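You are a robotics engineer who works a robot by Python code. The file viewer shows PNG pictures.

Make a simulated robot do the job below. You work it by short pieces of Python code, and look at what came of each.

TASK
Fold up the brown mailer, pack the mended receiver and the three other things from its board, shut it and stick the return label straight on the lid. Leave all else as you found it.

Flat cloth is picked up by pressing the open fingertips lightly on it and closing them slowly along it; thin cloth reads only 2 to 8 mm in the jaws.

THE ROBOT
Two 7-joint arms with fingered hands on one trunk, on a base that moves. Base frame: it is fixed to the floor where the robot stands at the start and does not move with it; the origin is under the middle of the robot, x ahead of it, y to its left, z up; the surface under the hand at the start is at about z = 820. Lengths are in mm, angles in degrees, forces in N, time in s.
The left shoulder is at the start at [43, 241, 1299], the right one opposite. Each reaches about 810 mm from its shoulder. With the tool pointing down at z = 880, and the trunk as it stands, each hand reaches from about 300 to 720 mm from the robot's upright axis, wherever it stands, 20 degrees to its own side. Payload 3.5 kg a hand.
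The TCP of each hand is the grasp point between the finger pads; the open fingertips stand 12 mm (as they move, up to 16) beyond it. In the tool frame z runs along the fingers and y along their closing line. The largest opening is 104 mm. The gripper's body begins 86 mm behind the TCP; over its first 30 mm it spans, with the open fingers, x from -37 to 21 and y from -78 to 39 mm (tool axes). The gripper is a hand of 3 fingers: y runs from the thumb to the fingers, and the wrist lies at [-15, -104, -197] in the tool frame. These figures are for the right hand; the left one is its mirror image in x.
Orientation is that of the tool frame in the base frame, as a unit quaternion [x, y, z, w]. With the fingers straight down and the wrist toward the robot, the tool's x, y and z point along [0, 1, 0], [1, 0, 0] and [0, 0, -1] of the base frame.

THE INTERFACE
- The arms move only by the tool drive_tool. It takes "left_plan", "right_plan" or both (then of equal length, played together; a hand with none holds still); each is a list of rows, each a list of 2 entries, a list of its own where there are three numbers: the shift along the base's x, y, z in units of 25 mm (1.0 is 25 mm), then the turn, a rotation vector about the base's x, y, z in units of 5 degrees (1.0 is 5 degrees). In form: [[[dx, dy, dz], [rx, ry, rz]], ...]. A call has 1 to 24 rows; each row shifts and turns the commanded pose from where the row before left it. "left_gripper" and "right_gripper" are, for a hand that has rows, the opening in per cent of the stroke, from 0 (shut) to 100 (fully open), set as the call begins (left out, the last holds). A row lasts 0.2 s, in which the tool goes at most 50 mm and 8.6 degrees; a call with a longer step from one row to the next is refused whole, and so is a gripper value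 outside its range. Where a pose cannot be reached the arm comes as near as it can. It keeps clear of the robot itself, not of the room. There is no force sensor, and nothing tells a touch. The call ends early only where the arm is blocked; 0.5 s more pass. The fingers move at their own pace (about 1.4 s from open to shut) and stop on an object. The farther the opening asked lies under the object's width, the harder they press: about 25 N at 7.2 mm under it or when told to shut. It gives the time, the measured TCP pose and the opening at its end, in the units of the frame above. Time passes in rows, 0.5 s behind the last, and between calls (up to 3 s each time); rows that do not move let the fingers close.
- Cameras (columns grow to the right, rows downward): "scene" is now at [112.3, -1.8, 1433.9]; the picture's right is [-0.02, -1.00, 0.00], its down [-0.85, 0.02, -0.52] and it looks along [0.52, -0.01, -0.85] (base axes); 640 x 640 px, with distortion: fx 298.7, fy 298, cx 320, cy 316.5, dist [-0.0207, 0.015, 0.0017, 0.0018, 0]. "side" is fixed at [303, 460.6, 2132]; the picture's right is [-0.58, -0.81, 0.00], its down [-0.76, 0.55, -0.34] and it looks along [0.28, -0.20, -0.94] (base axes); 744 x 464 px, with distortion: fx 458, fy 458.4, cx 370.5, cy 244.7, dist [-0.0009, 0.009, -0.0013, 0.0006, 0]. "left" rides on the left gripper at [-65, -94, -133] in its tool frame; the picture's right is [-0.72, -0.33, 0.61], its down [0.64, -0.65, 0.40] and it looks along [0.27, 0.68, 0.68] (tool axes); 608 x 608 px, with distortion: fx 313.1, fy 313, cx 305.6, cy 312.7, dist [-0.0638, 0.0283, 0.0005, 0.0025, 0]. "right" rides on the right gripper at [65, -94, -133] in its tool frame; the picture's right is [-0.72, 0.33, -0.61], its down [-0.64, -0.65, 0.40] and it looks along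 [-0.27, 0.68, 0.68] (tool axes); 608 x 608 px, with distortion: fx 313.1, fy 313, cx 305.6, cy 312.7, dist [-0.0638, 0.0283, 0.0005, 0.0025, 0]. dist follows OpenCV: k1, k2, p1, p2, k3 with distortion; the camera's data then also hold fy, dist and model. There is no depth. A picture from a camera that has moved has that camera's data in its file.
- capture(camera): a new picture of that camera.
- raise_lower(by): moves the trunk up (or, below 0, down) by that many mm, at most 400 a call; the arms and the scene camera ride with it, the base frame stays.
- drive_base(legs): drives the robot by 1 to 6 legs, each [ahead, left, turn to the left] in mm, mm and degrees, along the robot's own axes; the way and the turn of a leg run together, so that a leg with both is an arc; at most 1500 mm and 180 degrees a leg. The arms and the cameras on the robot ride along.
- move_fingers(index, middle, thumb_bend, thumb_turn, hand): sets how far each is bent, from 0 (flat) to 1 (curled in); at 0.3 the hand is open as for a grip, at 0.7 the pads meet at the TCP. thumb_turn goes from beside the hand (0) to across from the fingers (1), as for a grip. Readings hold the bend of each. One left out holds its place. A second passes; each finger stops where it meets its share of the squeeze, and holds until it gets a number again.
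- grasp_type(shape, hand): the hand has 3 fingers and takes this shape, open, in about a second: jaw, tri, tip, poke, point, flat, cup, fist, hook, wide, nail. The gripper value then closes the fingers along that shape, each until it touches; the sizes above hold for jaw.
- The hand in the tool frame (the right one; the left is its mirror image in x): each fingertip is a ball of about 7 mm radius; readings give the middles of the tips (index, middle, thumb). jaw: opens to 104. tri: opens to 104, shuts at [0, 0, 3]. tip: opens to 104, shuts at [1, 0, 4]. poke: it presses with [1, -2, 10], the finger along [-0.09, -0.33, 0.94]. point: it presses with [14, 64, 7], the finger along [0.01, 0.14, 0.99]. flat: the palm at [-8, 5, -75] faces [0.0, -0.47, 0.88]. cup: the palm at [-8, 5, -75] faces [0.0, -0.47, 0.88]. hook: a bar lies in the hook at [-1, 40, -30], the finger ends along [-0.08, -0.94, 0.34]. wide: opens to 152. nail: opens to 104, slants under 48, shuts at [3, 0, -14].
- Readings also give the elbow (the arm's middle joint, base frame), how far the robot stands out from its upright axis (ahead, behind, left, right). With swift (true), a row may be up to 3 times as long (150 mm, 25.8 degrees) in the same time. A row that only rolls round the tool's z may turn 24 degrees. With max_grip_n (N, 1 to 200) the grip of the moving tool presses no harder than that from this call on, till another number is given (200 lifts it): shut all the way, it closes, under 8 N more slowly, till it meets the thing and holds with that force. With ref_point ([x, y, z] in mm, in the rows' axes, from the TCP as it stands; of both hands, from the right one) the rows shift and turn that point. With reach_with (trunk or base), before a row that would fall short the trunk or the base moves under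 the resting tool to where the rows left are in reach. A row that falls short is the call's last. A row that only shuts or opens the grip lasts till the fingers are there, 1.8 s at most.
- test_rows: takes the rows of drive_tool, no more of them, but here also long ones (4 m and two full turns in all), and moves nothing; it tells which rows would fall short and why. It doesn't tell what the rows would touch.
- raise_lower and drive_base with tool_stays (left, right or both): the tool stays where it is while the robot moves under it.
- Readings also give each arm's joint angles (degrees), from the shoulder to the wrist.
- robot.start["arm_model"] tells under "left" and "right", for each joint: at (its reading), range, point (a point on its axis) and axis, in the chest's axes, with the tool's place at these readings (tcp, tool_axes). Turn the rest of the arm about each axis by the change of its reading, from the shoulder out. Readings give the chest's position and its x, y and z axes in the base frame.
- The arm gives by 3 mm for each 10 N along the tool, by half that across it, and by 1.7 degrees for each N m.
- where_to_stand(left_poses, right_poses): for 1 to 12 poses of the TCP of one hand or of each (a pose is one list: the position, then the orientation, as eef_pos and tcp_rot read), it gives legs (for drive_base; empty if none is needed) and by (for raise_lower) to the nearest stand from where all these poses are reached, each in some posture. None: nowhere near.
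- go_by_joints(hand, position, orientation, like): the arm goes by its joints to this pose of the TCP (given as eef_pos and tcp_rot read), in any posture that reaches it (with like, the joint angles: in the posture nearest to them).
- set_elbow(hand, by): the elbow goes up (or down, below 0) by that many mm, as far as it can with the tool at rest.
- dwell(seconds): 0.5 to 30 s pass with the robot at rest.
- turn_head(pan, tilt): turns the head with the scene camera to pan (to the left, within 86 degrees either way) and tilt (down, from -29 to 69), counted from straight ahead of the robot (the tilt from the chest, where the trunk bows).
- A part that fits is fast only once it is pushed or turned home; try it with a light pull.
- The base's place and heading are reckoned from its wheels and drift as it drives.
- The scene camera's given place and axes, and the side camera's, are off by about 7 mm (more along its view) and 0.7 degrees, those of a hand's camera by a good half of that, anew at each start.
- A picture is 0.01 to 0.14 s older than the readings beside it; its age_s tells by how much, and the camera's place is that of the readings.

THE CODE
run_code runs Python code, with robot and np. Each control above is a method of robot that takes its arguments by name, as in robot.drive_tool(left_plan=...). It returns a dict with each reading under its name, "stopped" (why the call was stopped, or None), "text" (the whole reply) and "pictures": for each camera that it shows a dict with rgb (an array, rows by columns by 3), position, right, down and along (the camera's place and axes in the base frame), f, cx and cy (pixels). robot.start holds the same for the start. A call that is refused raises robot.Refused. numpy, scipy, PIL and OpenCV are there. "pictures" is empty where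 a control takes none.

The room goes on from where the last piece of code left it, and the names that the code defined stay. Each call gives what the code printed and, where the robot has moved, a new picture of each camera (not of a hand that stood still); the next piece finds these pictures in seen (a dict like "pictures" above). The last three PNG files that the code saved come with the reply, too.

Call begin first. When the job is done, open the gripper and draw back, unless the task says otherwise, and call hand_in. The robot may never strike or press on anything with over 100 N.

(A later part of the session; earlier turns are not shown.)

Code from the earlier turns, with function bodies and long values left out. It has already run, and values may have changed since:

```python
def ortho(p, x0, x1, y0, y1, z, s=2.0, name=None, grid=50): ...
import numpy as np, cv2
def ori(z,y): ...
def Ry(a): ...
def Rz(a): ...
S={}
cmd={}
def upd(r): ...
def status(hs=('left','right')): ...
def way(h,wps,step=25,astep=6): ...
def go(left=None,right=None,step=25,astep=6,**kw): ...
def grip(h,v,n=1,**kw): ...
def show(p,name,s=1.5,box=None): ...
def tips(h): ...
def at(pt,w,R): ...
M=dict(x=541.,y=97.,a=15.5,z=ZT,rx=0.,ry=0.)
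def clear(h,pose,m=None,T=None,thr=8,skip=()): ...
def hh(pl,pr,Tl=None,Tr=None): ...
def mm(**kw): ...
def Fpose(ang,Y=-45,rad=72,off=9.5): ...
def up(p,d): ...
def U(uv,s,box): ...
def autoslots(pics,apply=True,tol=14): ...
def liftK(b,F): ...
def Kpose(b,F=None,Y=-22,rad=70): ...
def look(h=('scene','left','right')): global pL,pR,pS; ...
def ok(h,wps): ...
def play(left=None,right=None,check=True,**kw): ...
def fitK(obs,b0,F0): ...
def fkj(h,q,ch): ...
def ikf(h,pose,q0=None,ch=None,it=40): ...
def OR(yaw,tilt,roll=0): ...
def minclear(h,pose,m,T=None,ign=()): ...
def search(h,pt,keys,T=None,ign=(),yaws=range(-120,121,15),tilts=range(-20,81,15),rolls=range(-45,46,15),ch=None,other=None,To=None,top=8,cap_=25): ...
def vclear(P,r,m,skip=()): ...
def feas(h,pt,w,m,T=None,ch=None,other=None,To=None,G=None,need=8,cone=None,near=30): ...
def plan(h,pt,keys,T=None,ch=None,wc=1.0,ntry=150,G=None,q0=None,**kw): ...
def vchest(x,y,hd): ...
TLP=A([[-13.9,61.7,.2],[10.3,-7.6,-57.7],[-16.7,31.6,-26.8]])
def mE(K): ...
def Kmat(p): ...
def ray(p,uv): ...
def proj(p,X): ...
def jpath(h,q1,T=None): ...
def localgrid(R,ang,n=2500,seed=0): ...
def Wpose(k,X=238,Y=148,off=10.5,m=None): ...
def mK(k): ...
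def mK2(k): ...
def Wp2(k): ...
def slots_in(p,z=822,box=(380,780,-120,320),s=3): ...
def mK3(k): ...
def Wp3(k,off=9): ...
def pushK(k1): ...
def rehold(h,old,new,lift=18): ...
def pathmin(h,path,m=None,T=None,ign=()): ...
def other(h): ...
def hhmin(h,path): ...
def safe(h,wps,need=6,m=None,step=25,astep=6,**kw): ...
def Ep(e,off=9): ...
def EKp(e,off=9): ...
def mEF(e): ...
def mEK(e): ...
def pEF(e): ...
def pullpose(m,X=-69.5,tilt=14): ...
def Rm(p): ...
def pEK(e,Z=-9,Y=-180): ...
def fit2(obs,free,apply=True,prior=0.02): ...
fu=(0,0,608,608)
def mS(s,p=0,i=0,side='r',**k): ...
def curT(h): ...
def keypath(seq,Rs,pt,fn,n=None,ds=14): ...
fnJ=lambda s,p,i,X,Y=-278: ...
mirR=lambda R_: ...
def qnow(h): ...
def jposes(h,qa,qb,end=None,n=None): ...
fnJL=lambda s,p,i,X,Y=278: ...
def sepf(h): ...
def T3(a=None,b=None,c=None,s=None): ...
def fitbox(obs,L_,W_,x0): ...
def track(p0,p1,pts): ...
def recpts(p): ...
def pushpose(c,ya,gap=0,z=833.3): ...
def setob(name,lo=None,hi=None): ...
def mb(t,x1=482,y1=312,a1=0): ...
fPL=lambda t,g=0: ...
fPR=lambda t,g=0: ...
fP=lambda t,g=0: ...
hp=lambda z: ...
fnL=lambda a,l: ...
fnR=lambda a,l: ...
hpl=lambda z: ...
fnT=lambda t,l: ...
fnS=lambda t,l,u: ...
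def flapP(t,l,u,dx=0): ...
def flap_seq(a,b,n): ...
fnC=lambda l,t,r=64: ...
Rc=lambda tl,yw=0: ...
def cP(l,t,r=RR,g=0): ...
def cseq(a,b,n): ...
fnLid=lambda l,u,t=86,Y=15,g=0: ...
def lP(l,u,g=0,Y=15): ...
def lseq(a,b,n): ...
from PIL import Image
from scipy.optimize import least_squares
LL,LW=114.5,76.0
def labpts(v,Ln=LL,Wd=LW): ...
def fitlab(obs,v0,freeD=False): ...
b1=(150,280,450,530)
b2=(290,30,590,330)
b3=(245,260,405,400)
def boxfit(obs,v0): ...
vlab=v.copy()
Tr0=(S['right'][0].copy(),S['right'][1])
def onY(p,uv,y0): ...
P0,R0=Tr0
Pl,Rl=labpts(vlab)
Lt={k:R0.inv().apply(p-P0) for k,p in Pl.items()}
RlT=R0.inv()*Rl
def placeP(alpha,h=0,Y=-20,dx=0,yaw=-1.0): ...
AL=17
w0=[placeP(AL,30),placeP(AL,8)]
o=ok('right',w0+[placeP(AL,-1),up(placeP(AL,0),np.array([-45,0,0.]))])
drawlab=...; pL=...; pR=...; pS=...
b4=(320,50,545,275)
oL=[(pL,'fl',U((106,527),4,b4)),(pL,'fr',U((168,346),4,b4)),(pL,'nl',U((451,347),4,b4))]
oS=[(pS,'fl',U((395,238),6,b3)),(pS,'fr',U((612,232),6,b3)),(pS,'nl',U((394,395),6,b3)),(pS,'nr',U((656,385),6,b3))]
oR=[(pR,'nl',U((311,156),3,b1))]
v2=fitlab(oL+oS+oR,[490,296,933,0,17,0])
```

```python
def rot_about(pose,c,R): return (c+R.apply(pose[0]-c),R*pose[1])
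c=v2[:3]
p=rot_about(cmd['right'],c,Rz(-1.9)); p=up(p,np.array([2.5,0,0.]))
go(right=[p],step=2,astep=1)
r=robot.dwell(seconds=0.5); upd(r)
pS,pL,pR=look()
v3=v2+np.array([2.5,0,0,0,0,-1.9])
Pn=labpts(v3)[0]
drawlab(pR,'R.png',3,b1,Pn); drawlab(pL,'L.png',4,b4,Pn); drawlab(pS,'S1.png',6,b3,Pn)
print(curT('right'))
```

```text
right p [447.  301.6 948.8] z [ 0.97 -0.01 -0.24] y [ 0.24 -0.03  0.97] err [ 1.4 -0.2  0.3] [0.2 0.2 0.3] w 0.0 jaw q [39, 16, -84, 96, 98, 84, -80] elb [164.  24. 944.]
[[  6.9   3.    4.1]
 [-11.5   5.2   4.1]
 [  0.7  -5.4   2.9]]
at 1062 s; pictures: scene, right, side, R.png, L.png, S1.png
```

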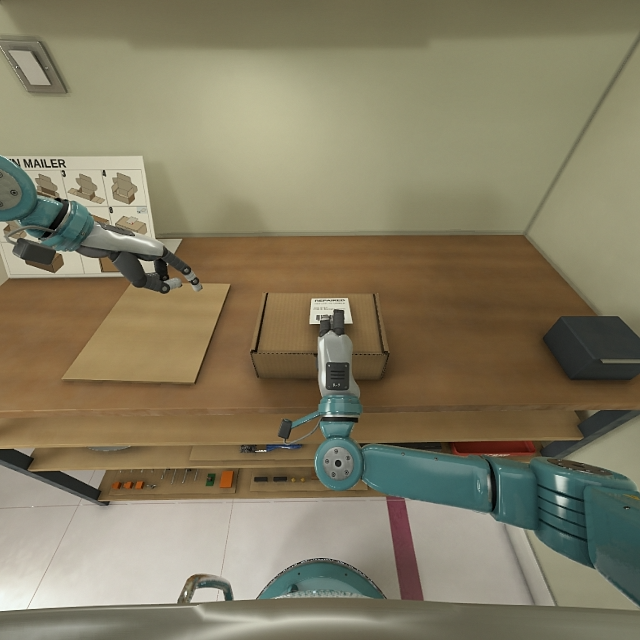

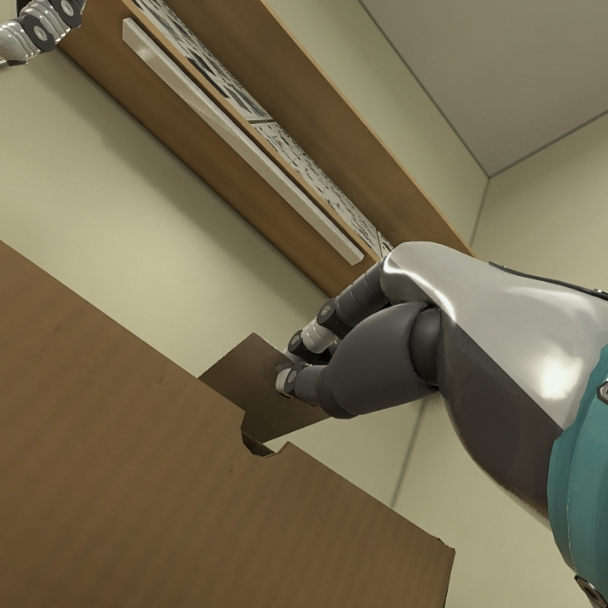

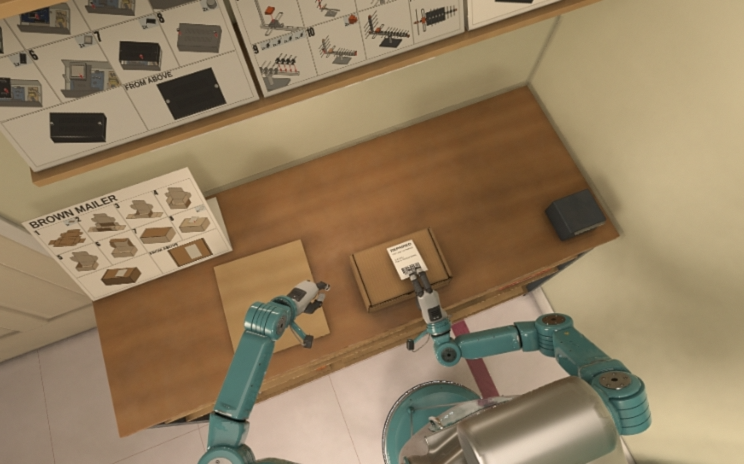

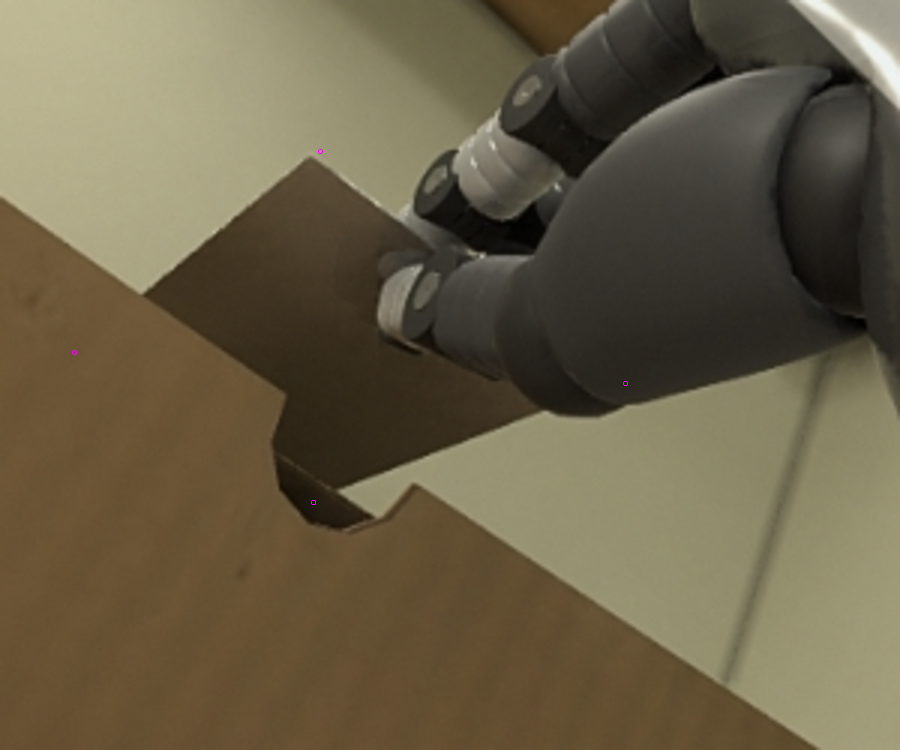

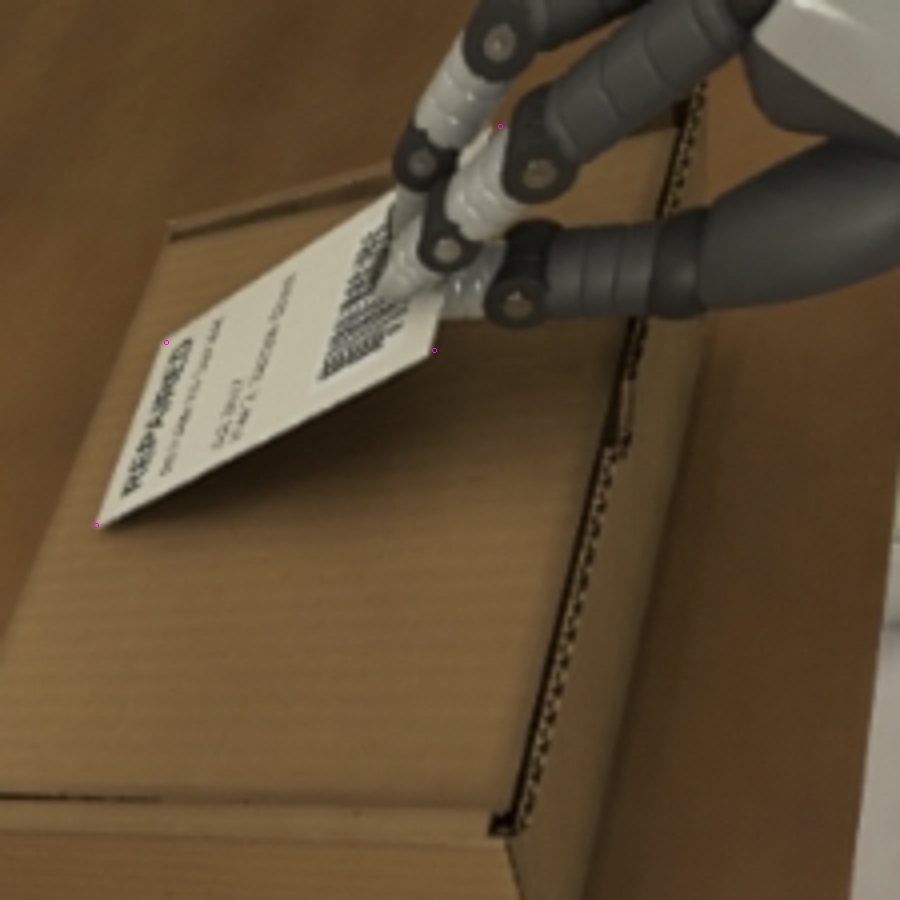

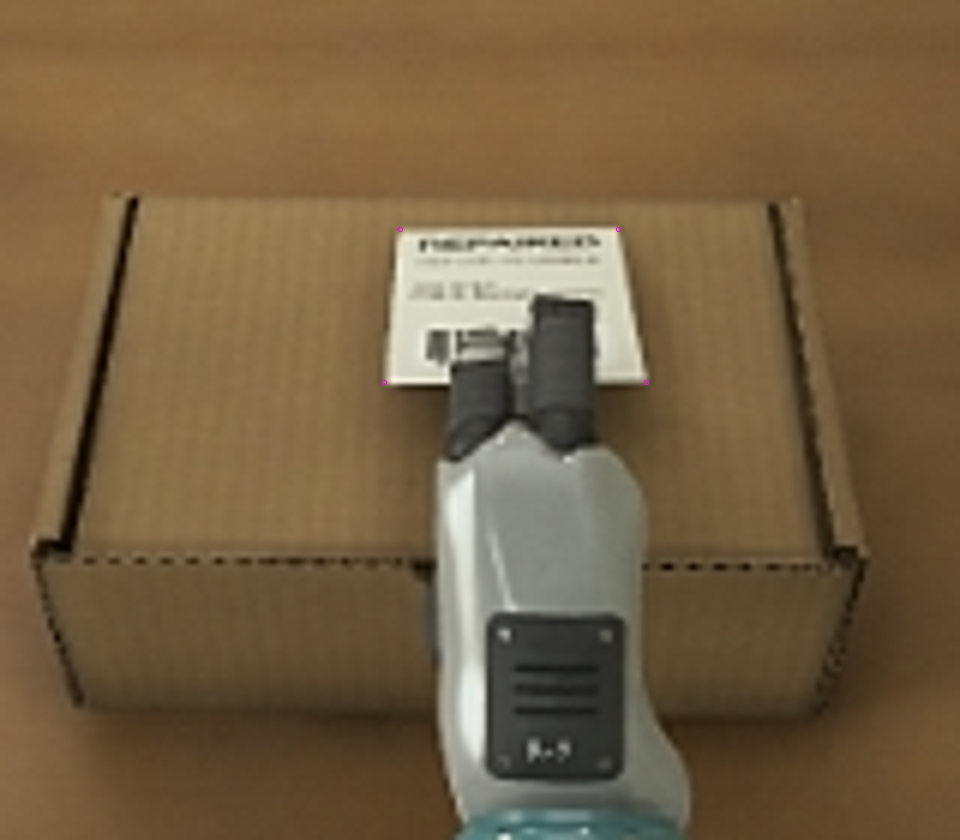

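```python
go(right=[up(cmd['right'],np.array([0.5,0,-6.]))],step=2)
r=robot.dwell(seconds=0.5); upd(r)
pS,pL,pR=look()
show(pL,'L.png',4,b4); show(pS,'S1.png',6,b3)
Rpp=ori([-0.2,0.03,-0.98],[0.5,-0.85,-0.13])
pp=lambda x,y,z: at(TLP[0],np.array([x,y,z]),Rpp)
wl=[pp(535,420,990),pp(538.5,297,960),pp(538.5,297,926)]
pw_=way('left',wl)
print(ok('left',wl+[pp(538.5,297,913)]), min(hh(p,cmd['right'],TLP,curT('right'))[0] for p in pw_), pathmin('left',pw_,T=TLP))
```

```text
right p [446.  300.  943.8] z [ 0.97 -0.01 -0.23] y [ 0.23 -0.03  0.97] err [-0.1 -1.8  1.3] [0.2 0.1 0.2] w 0.0 jaw q [38, 15, -84, 94, 98, 84, -79] elb [163.  23. 941.]
True 60 (10, 'L:index')
at 1063 s; pictures: scene, right, side, L.png, S1.png
```

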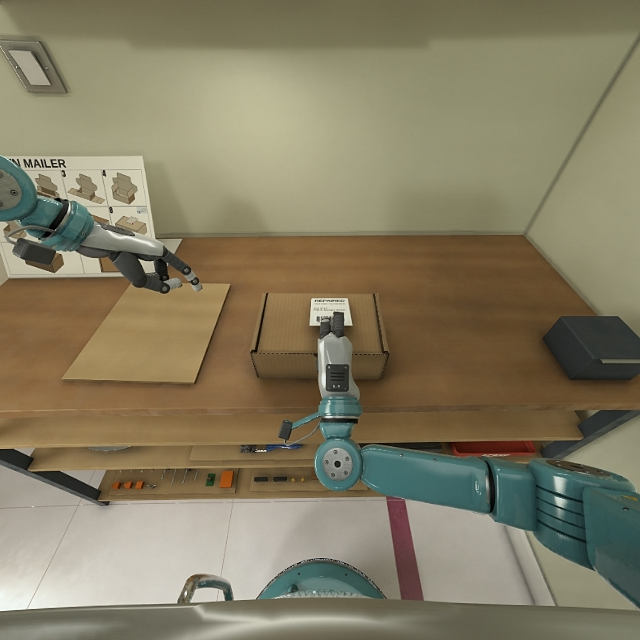

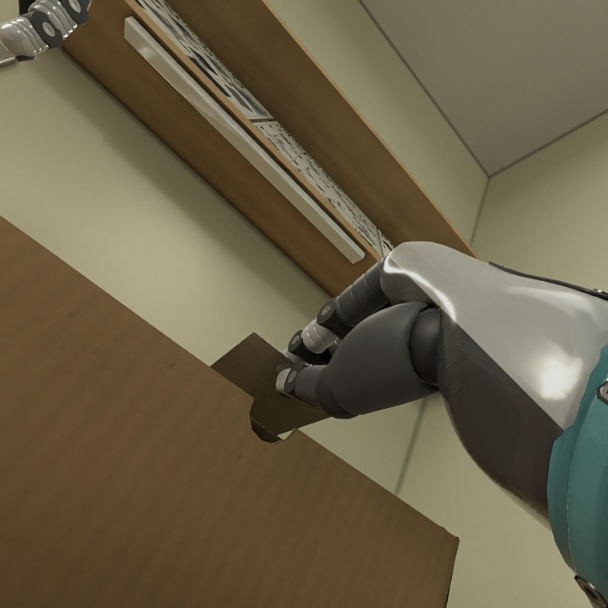

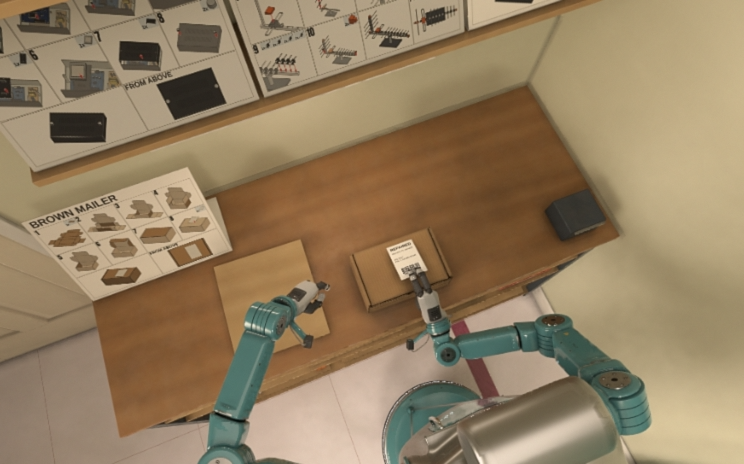

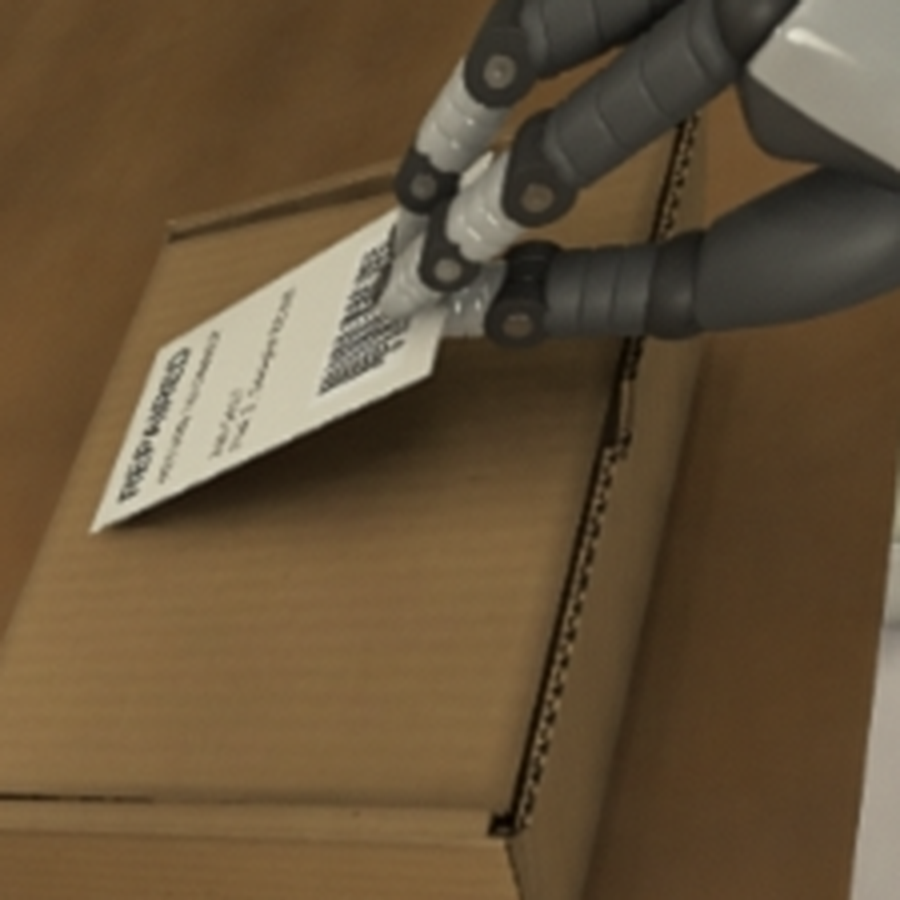

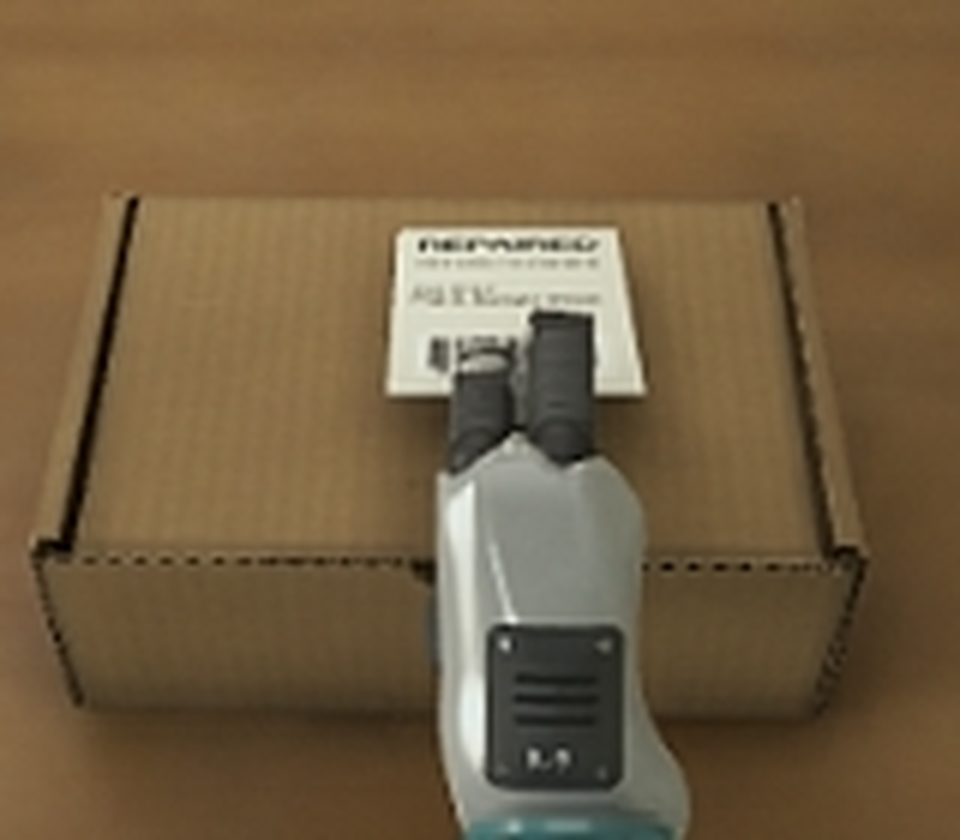

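```python
oL=[(pL,'fl',U((90,533),4,b4)),(pL,'fr',U((157,352),4,b4)),(pL,'nl',U((432,375),4,b4)),(pL,'nr',U((495,150),4,b4))]
oS=[(pS,'fl',U((399,227),6,b3)),(pS,'fr',U((616,228),6,b3)),(pS,'nl',U((386,395),6,b3)),(pS,'nr',U((646,395),6,b3))]
v4=fitlab(oL+oS,v3); fitlab(oL,v3); fitlab(oS,v3); print(labpts(v4)[0])
ortho(pL,500,590,190,450,908.5,4,'O1.png',20)
ortho(pS,500,590,190,450,908.5,4,'O2.png',20)
```

```text
[494.4 297.4 927.3  -0.9  17.5  -0.6] [-0.   0.1  0.2 -0.3  0.2 -0.2  0.1  0.6  0.   0.3  0.  -0.3  0.1 -0.2 -0.1 -0.7]
[494.1 298.3 928.   -1.1  17.7  -0.8] [-0.1  0.3  0.1 -0.3  0.  -0.2 -0.1  0.2]
[492.8 297.5 928.3   0.   17.2  -0.6] [-0.1  0.1  0.1 -0.1  0.  -0.1 -0.   0. ]
{'fl': array([549.21718041, 334.82707991, 909.52277915]), 'fr': array([548.70424025, 258.83660839, 910.61141577]), 'nl': array([440.04613574, 336.05827129, 944.02520187]), 'nr': array([439.53319558, 260.06779977, 945.11383848])}
at 1063 s; pictures: O1.png, O2.png
```

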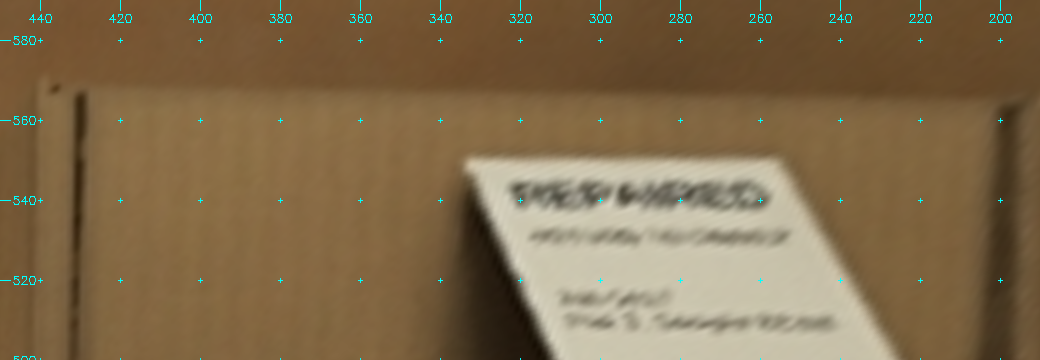

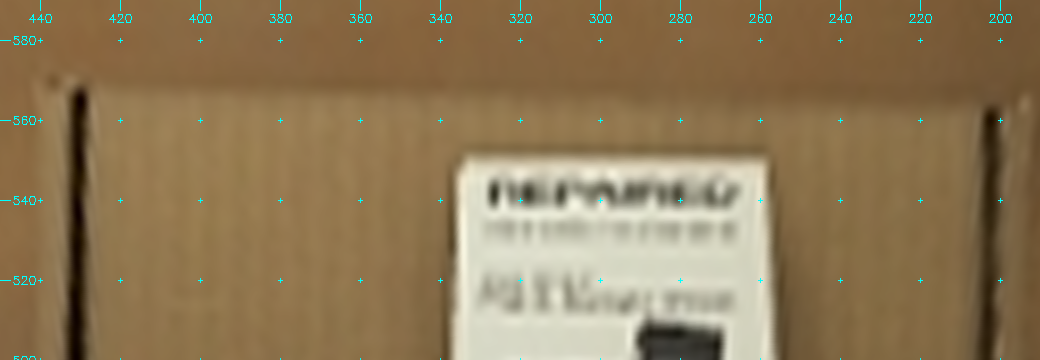

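```python
wl=[pp(535,420,990),pp(541,297,960),pp(541,297,926)]
go(left=wl,step=15)
for z in (921,918,915.5):
    go(left=[pp(541,297,z)],step=2); r=robot.dwell(seconds=0.5); upd(r)
    print(z,np.round(tips('left')[0],1),np.round(S['left'][0]-cmd['left'][0],1),np.round(S['right'][0]-cmd['right'][0],1))
pS,pL,pR=look()
show(pL,'L.png',2.5,(180,150,540,480)); show(pS,'S1.png',6,b3)
```

```text
left p [523.  356.7 930.5] z [-0.2   0.03 -0.98] y [ 0.5  -0.85 -0.13] err [ 1.3 -0.2 -1.5] [ 0.2 -0.  -0.1] w 0.0 point q [91, 17, -90, 60, 102, -59, -18] elb [ 304.  620. 1160.]
left p [523.4 356.3 926.7] z [-0.2   0.03 -0.98] y [ 0.5  -0.86 -0.13] err [ 1.8 -0.7 -0.3] [ 0.1 -0.1 -0.1] w 0.0 point q [90, 17, -90, 60, 102, -59, -18] elb [ 305.  618. 1158.]
921 [544.4 296.2 920.2] [ 1.7 -0.6 -0.3] [-0.1 -1.8  1.2]
left p [523.3 356.8 923.1] z [-0.2   0.03 -0.98] y [ 0.5  -0.85 -0.13] err [ 1.6 -0.2 -0.9] [ 0.1 -0.2  0. ] w 0.0 point q [90, 17, -90, 60, 102, -58, -18] elb [ 303.  618. 1156.]
918 [543.4 295.1 917.4] [ 1.4 -0.2 -1. ] [-0.2 -1.7  1.2]
left p [523.3 357.2 923.2] z [-0.19  0.03 -0.98] y [ 0.5  -0.86 -0.12] err [1.6 0.2 1.7] [-0.3 -0.4 -0.2] w 95.9 point q [90, 17, -90, 60, 102, -58, -18] elb [ 303.  617. 1156.]
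915.5 [543.6 295.7 917.2] [1.7 0.1 1.8] [-0.3 -1.8  1.2]
at 1072 s; pictures: scene, left, side, L.png, S1.png
```

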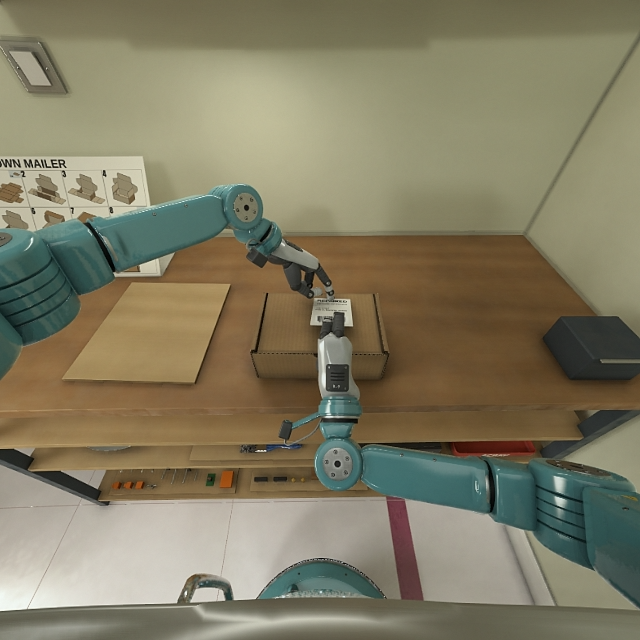

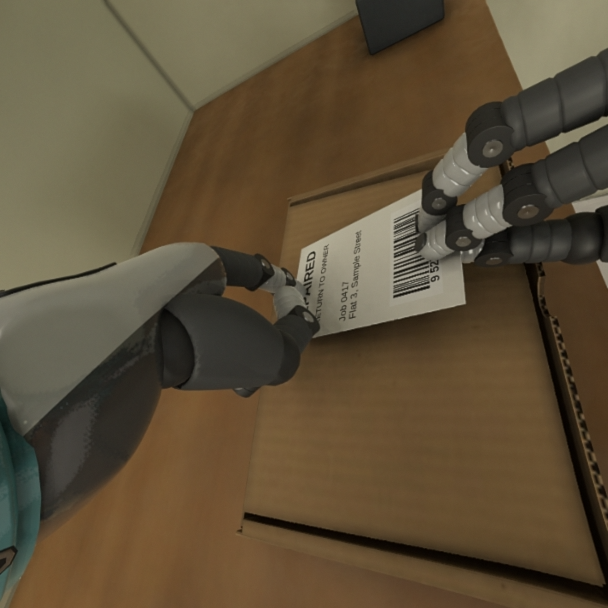

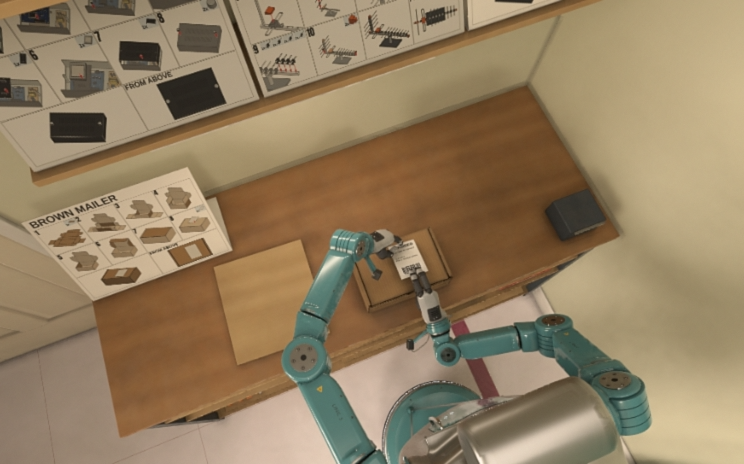

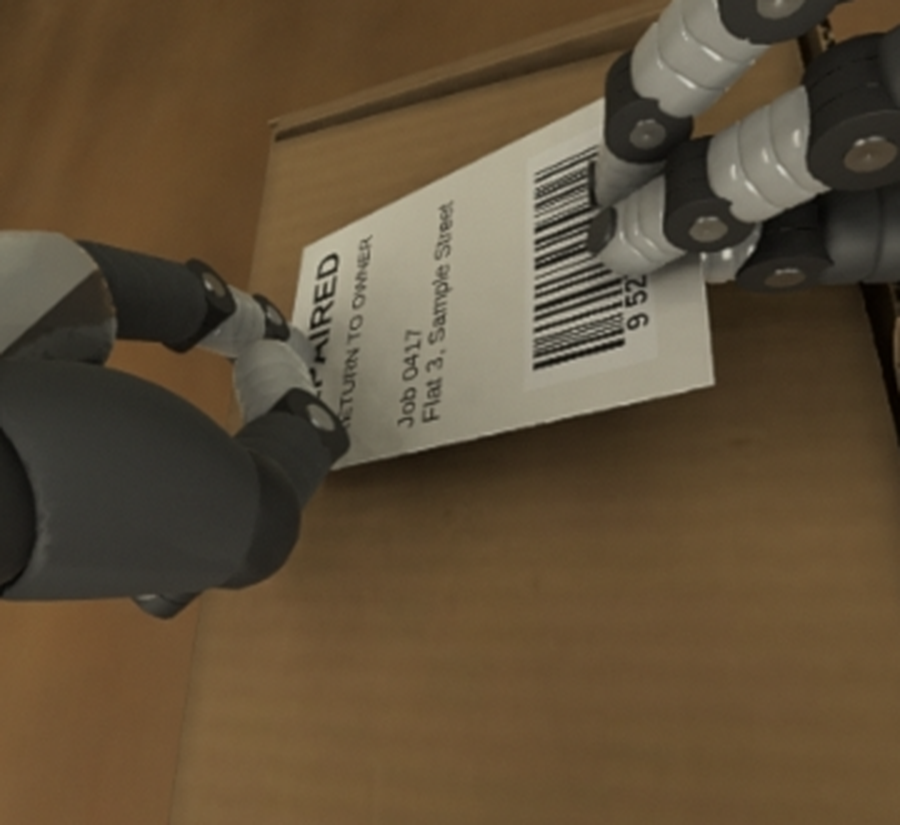

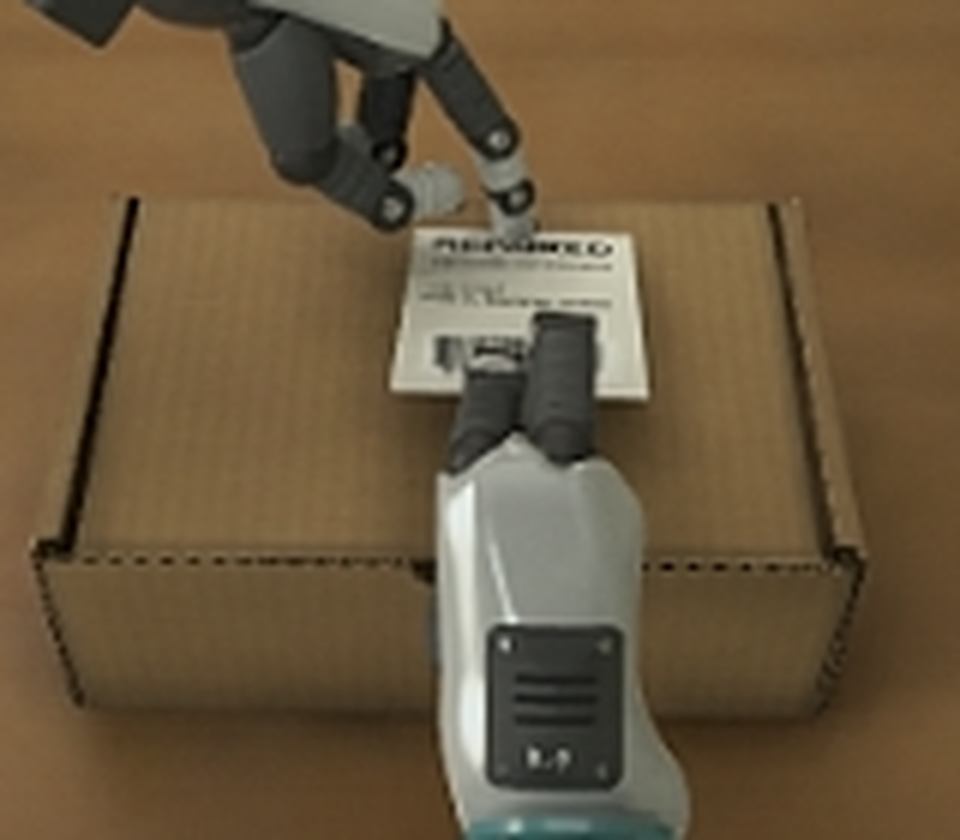

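```python
b5=(180,150,540,480)
oL=[(pL,'fr',U((304,247),2.5,b5)),(pL,'nl',U((714,384),2.5,b5))]
oS=[(pS,'fl',U((415,228),6,b3)),(pS,'fr',U((633,233),6,b3)),(pS,'nl',U((390,391),6,b3)),(pS,'nr',U((650,400),6,b3))]
v5=fitlab(oL+oS,v4); fitlab(oS,v4); print(labpts(v5)[0]); print(curT('right'))
```

```text
[496.1 294.5 923.5  -0.6  17.3  -3.4] [-0.2 -0.1 -0.1 -0.2  0.2  0.3 -0.2  0.3 -0.2  0.4 -0.8  0.2]
[491.4 294.3 929.   -0.2  17.7  -3. ] [-0.  -0.1  0.   0.1  0.   0.1 -0.  -0.1]
{'fl': array([552.78359763, 329.13598307, 906.02664865]), 'fr': array([548.4750183 , 253.26216677, 906.8013379 ]), 'nl': array([443.68540618, 335.6797443 , 940.15894731]), 'nr': array([439.37682685, 259.805928  , 940.93363656])}
[[  2.3   3.2   4.1]
 [-11.3   4.6   4.3]
 [ -1.1  -5.4   3. ]]
at 1072 s; pictures: none, as the robot has not moved
```

```python
go(right=[rot_about(cmd['right'],np.array([542,296,910.]),Rz(2.3))],step=1.5,astep=0.8)
r=robot.dwell(seconds=0.5); upd(r)
pS,pL,pR=look()
v6=v5.copy(); v6[:3]=np.array([542,296,910.])+Rz(2.3).apply(np.array([493.5,294.4,926.5])-np.array([542,296,910.])); v6[5]=-1.0
Pn=labpts(v6)[0]
drawlab(pL,'L.png',2.5,b5,Pn); drawlab(pS,'S1.png',6,b3,Pn); print(curT('right'),v6)
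```

```text
right p [445.5 296.4 944.3] z [ 0.97  0.03 -0.23] y [ 0.24 -0.02  0.97] err [-0.4 -1.6  1.8] [-0.1  0.2  0.2] w 0.0 jaw q [39, 18, -84, 96, 98, 82, -78] elb [163.  15. 943.]
[[  2.3   3.2   4.1]
 [-11.3   4.6   4.3]
 [ -1.1  -5.4   3. ]] [493.60328271 292.45489703 926.5         -0.61186123  17.34344106  -1.        ]
at 1074 s; pictures: scene, right, side, L.png, S1.png
```

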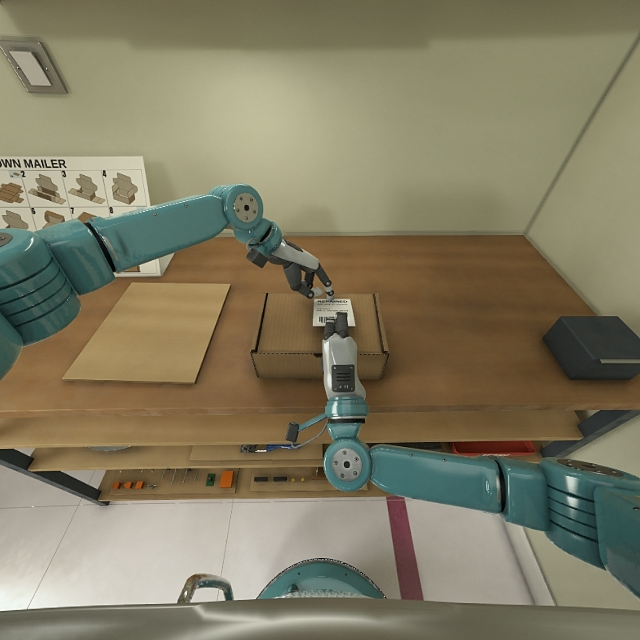

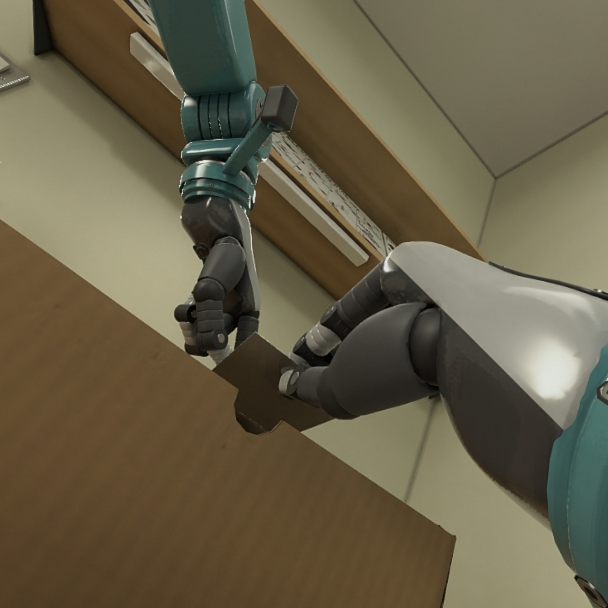

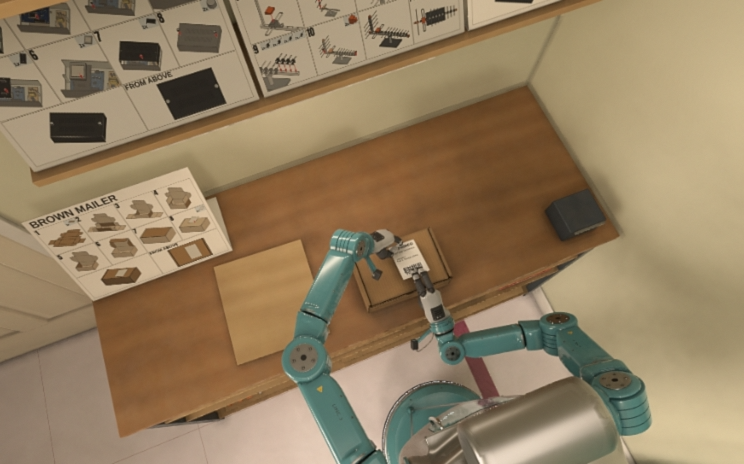

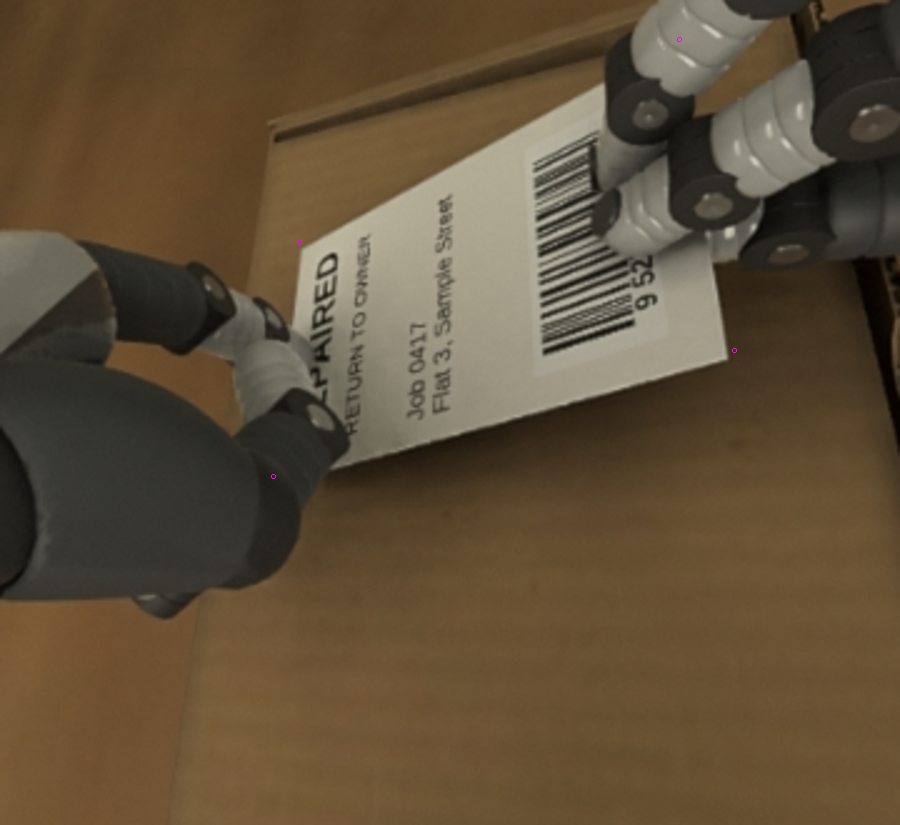

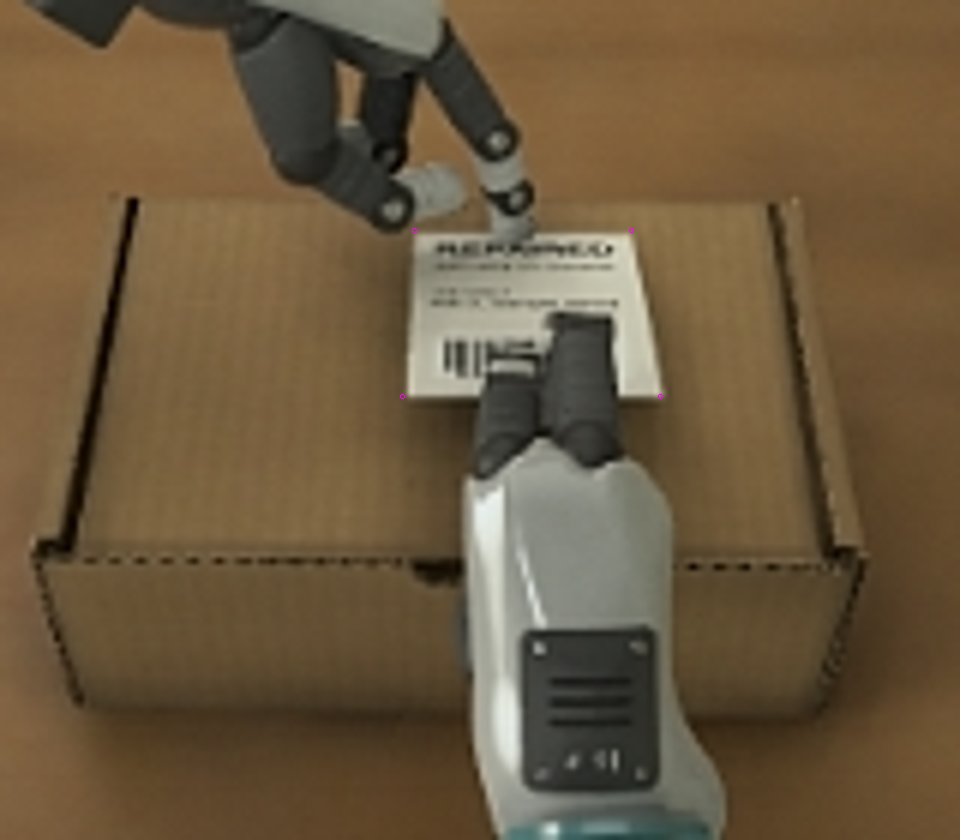

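```python
status()
look()
show(pS,'s.png',6,(245,260,405,400))
show(pL,'l.png',2.5,(180,150,540,480))
show(pR,'r.png',1.5,fu)
print(tips('right'),tips('left'))
import inspect
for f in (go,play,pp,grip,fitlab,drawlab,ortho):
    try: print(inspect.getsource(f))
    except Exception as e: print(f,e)
```

```text
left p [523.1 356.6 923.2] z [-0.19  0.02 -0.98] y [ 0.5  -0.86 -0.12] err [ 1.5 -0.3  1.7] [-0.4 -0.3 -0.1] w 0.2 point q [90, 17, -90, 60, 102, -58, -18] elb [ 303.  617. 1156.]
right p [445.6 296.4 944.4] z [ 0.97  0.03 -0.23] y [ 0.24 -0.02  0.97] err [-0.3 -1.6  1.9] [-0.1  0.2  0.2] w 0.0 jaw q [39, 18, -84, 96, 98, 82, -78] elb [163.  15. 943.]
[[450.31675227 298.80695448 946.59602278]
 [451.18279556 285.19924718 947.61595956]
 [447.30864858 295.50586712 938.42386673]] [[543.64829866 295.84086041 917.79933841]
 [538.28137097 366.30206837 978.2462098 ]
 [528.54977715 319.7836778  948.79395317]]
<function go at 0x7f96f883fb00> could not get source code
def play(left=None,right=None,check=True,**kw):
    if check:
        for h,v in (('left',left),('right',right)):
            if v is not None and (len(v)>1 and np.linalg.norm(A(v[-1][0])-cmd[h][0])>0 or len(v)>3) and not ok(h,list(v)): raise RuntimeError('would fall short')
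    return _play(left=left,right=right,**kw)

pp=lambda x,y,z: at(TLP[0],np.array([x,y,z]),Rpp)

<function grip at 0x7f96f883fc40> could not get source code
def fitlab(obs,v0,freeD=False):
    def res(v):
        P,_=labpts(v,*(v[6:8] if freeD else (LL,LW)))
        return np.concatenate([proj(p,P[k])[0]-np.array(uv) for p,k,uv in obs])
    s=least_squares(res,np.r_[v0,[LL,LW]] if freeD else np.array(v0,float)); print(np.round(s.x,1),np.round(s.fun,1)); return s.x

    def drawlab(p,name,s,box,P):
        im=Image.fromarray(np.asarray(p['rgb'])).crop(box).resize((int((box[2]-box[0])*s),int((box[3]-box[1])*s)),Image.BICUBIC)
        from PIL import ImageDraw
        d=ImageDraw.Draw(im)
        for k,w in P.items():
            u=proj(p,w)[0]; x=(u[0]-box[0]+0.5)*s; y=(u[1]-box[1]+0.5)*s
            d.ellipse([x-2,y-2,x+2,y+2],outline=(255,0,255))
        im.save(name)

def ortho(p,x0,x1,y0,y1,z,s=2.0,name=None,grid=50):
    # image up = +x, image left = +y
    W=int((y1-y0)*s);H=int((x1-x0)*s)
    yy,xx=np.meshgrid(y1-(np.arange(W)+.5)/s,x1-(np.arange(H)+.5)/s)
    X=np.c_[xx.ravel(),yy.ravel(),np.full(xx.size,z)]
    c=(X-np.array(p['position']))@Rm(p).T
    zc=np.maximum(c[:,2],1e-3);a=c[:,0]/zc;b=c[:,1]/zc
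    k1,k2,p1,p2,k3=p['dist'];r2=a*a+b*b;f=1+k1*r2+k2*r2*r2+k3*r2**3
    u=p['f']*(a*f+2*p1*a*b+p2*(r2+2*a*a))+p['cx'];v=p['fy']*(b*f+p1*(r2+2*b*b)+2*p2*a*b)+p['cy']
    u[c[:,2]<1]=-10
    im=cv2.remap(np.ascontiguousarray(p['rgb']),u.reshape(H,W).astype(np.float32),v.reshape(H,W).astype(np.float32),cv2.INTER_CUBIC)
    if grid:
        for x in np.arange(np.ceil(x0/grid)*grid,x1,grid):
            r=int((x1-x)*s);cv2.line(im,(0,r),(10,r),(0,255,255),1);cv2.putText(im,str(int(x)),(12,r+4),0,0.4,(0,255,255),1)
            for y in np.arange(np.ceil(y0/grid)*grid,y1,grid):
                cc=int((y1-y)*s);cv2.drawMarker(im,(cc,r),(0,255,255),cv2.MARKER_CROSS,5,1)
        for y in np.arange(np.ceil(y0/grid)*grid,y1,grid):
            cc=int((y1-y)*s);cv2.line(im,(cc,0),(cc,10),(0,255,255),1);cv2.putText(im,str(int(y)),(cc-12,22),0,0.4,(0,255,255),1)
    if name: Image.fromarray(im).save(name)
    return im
at 1074 s; pictures: s.png, l.png, r.png
```

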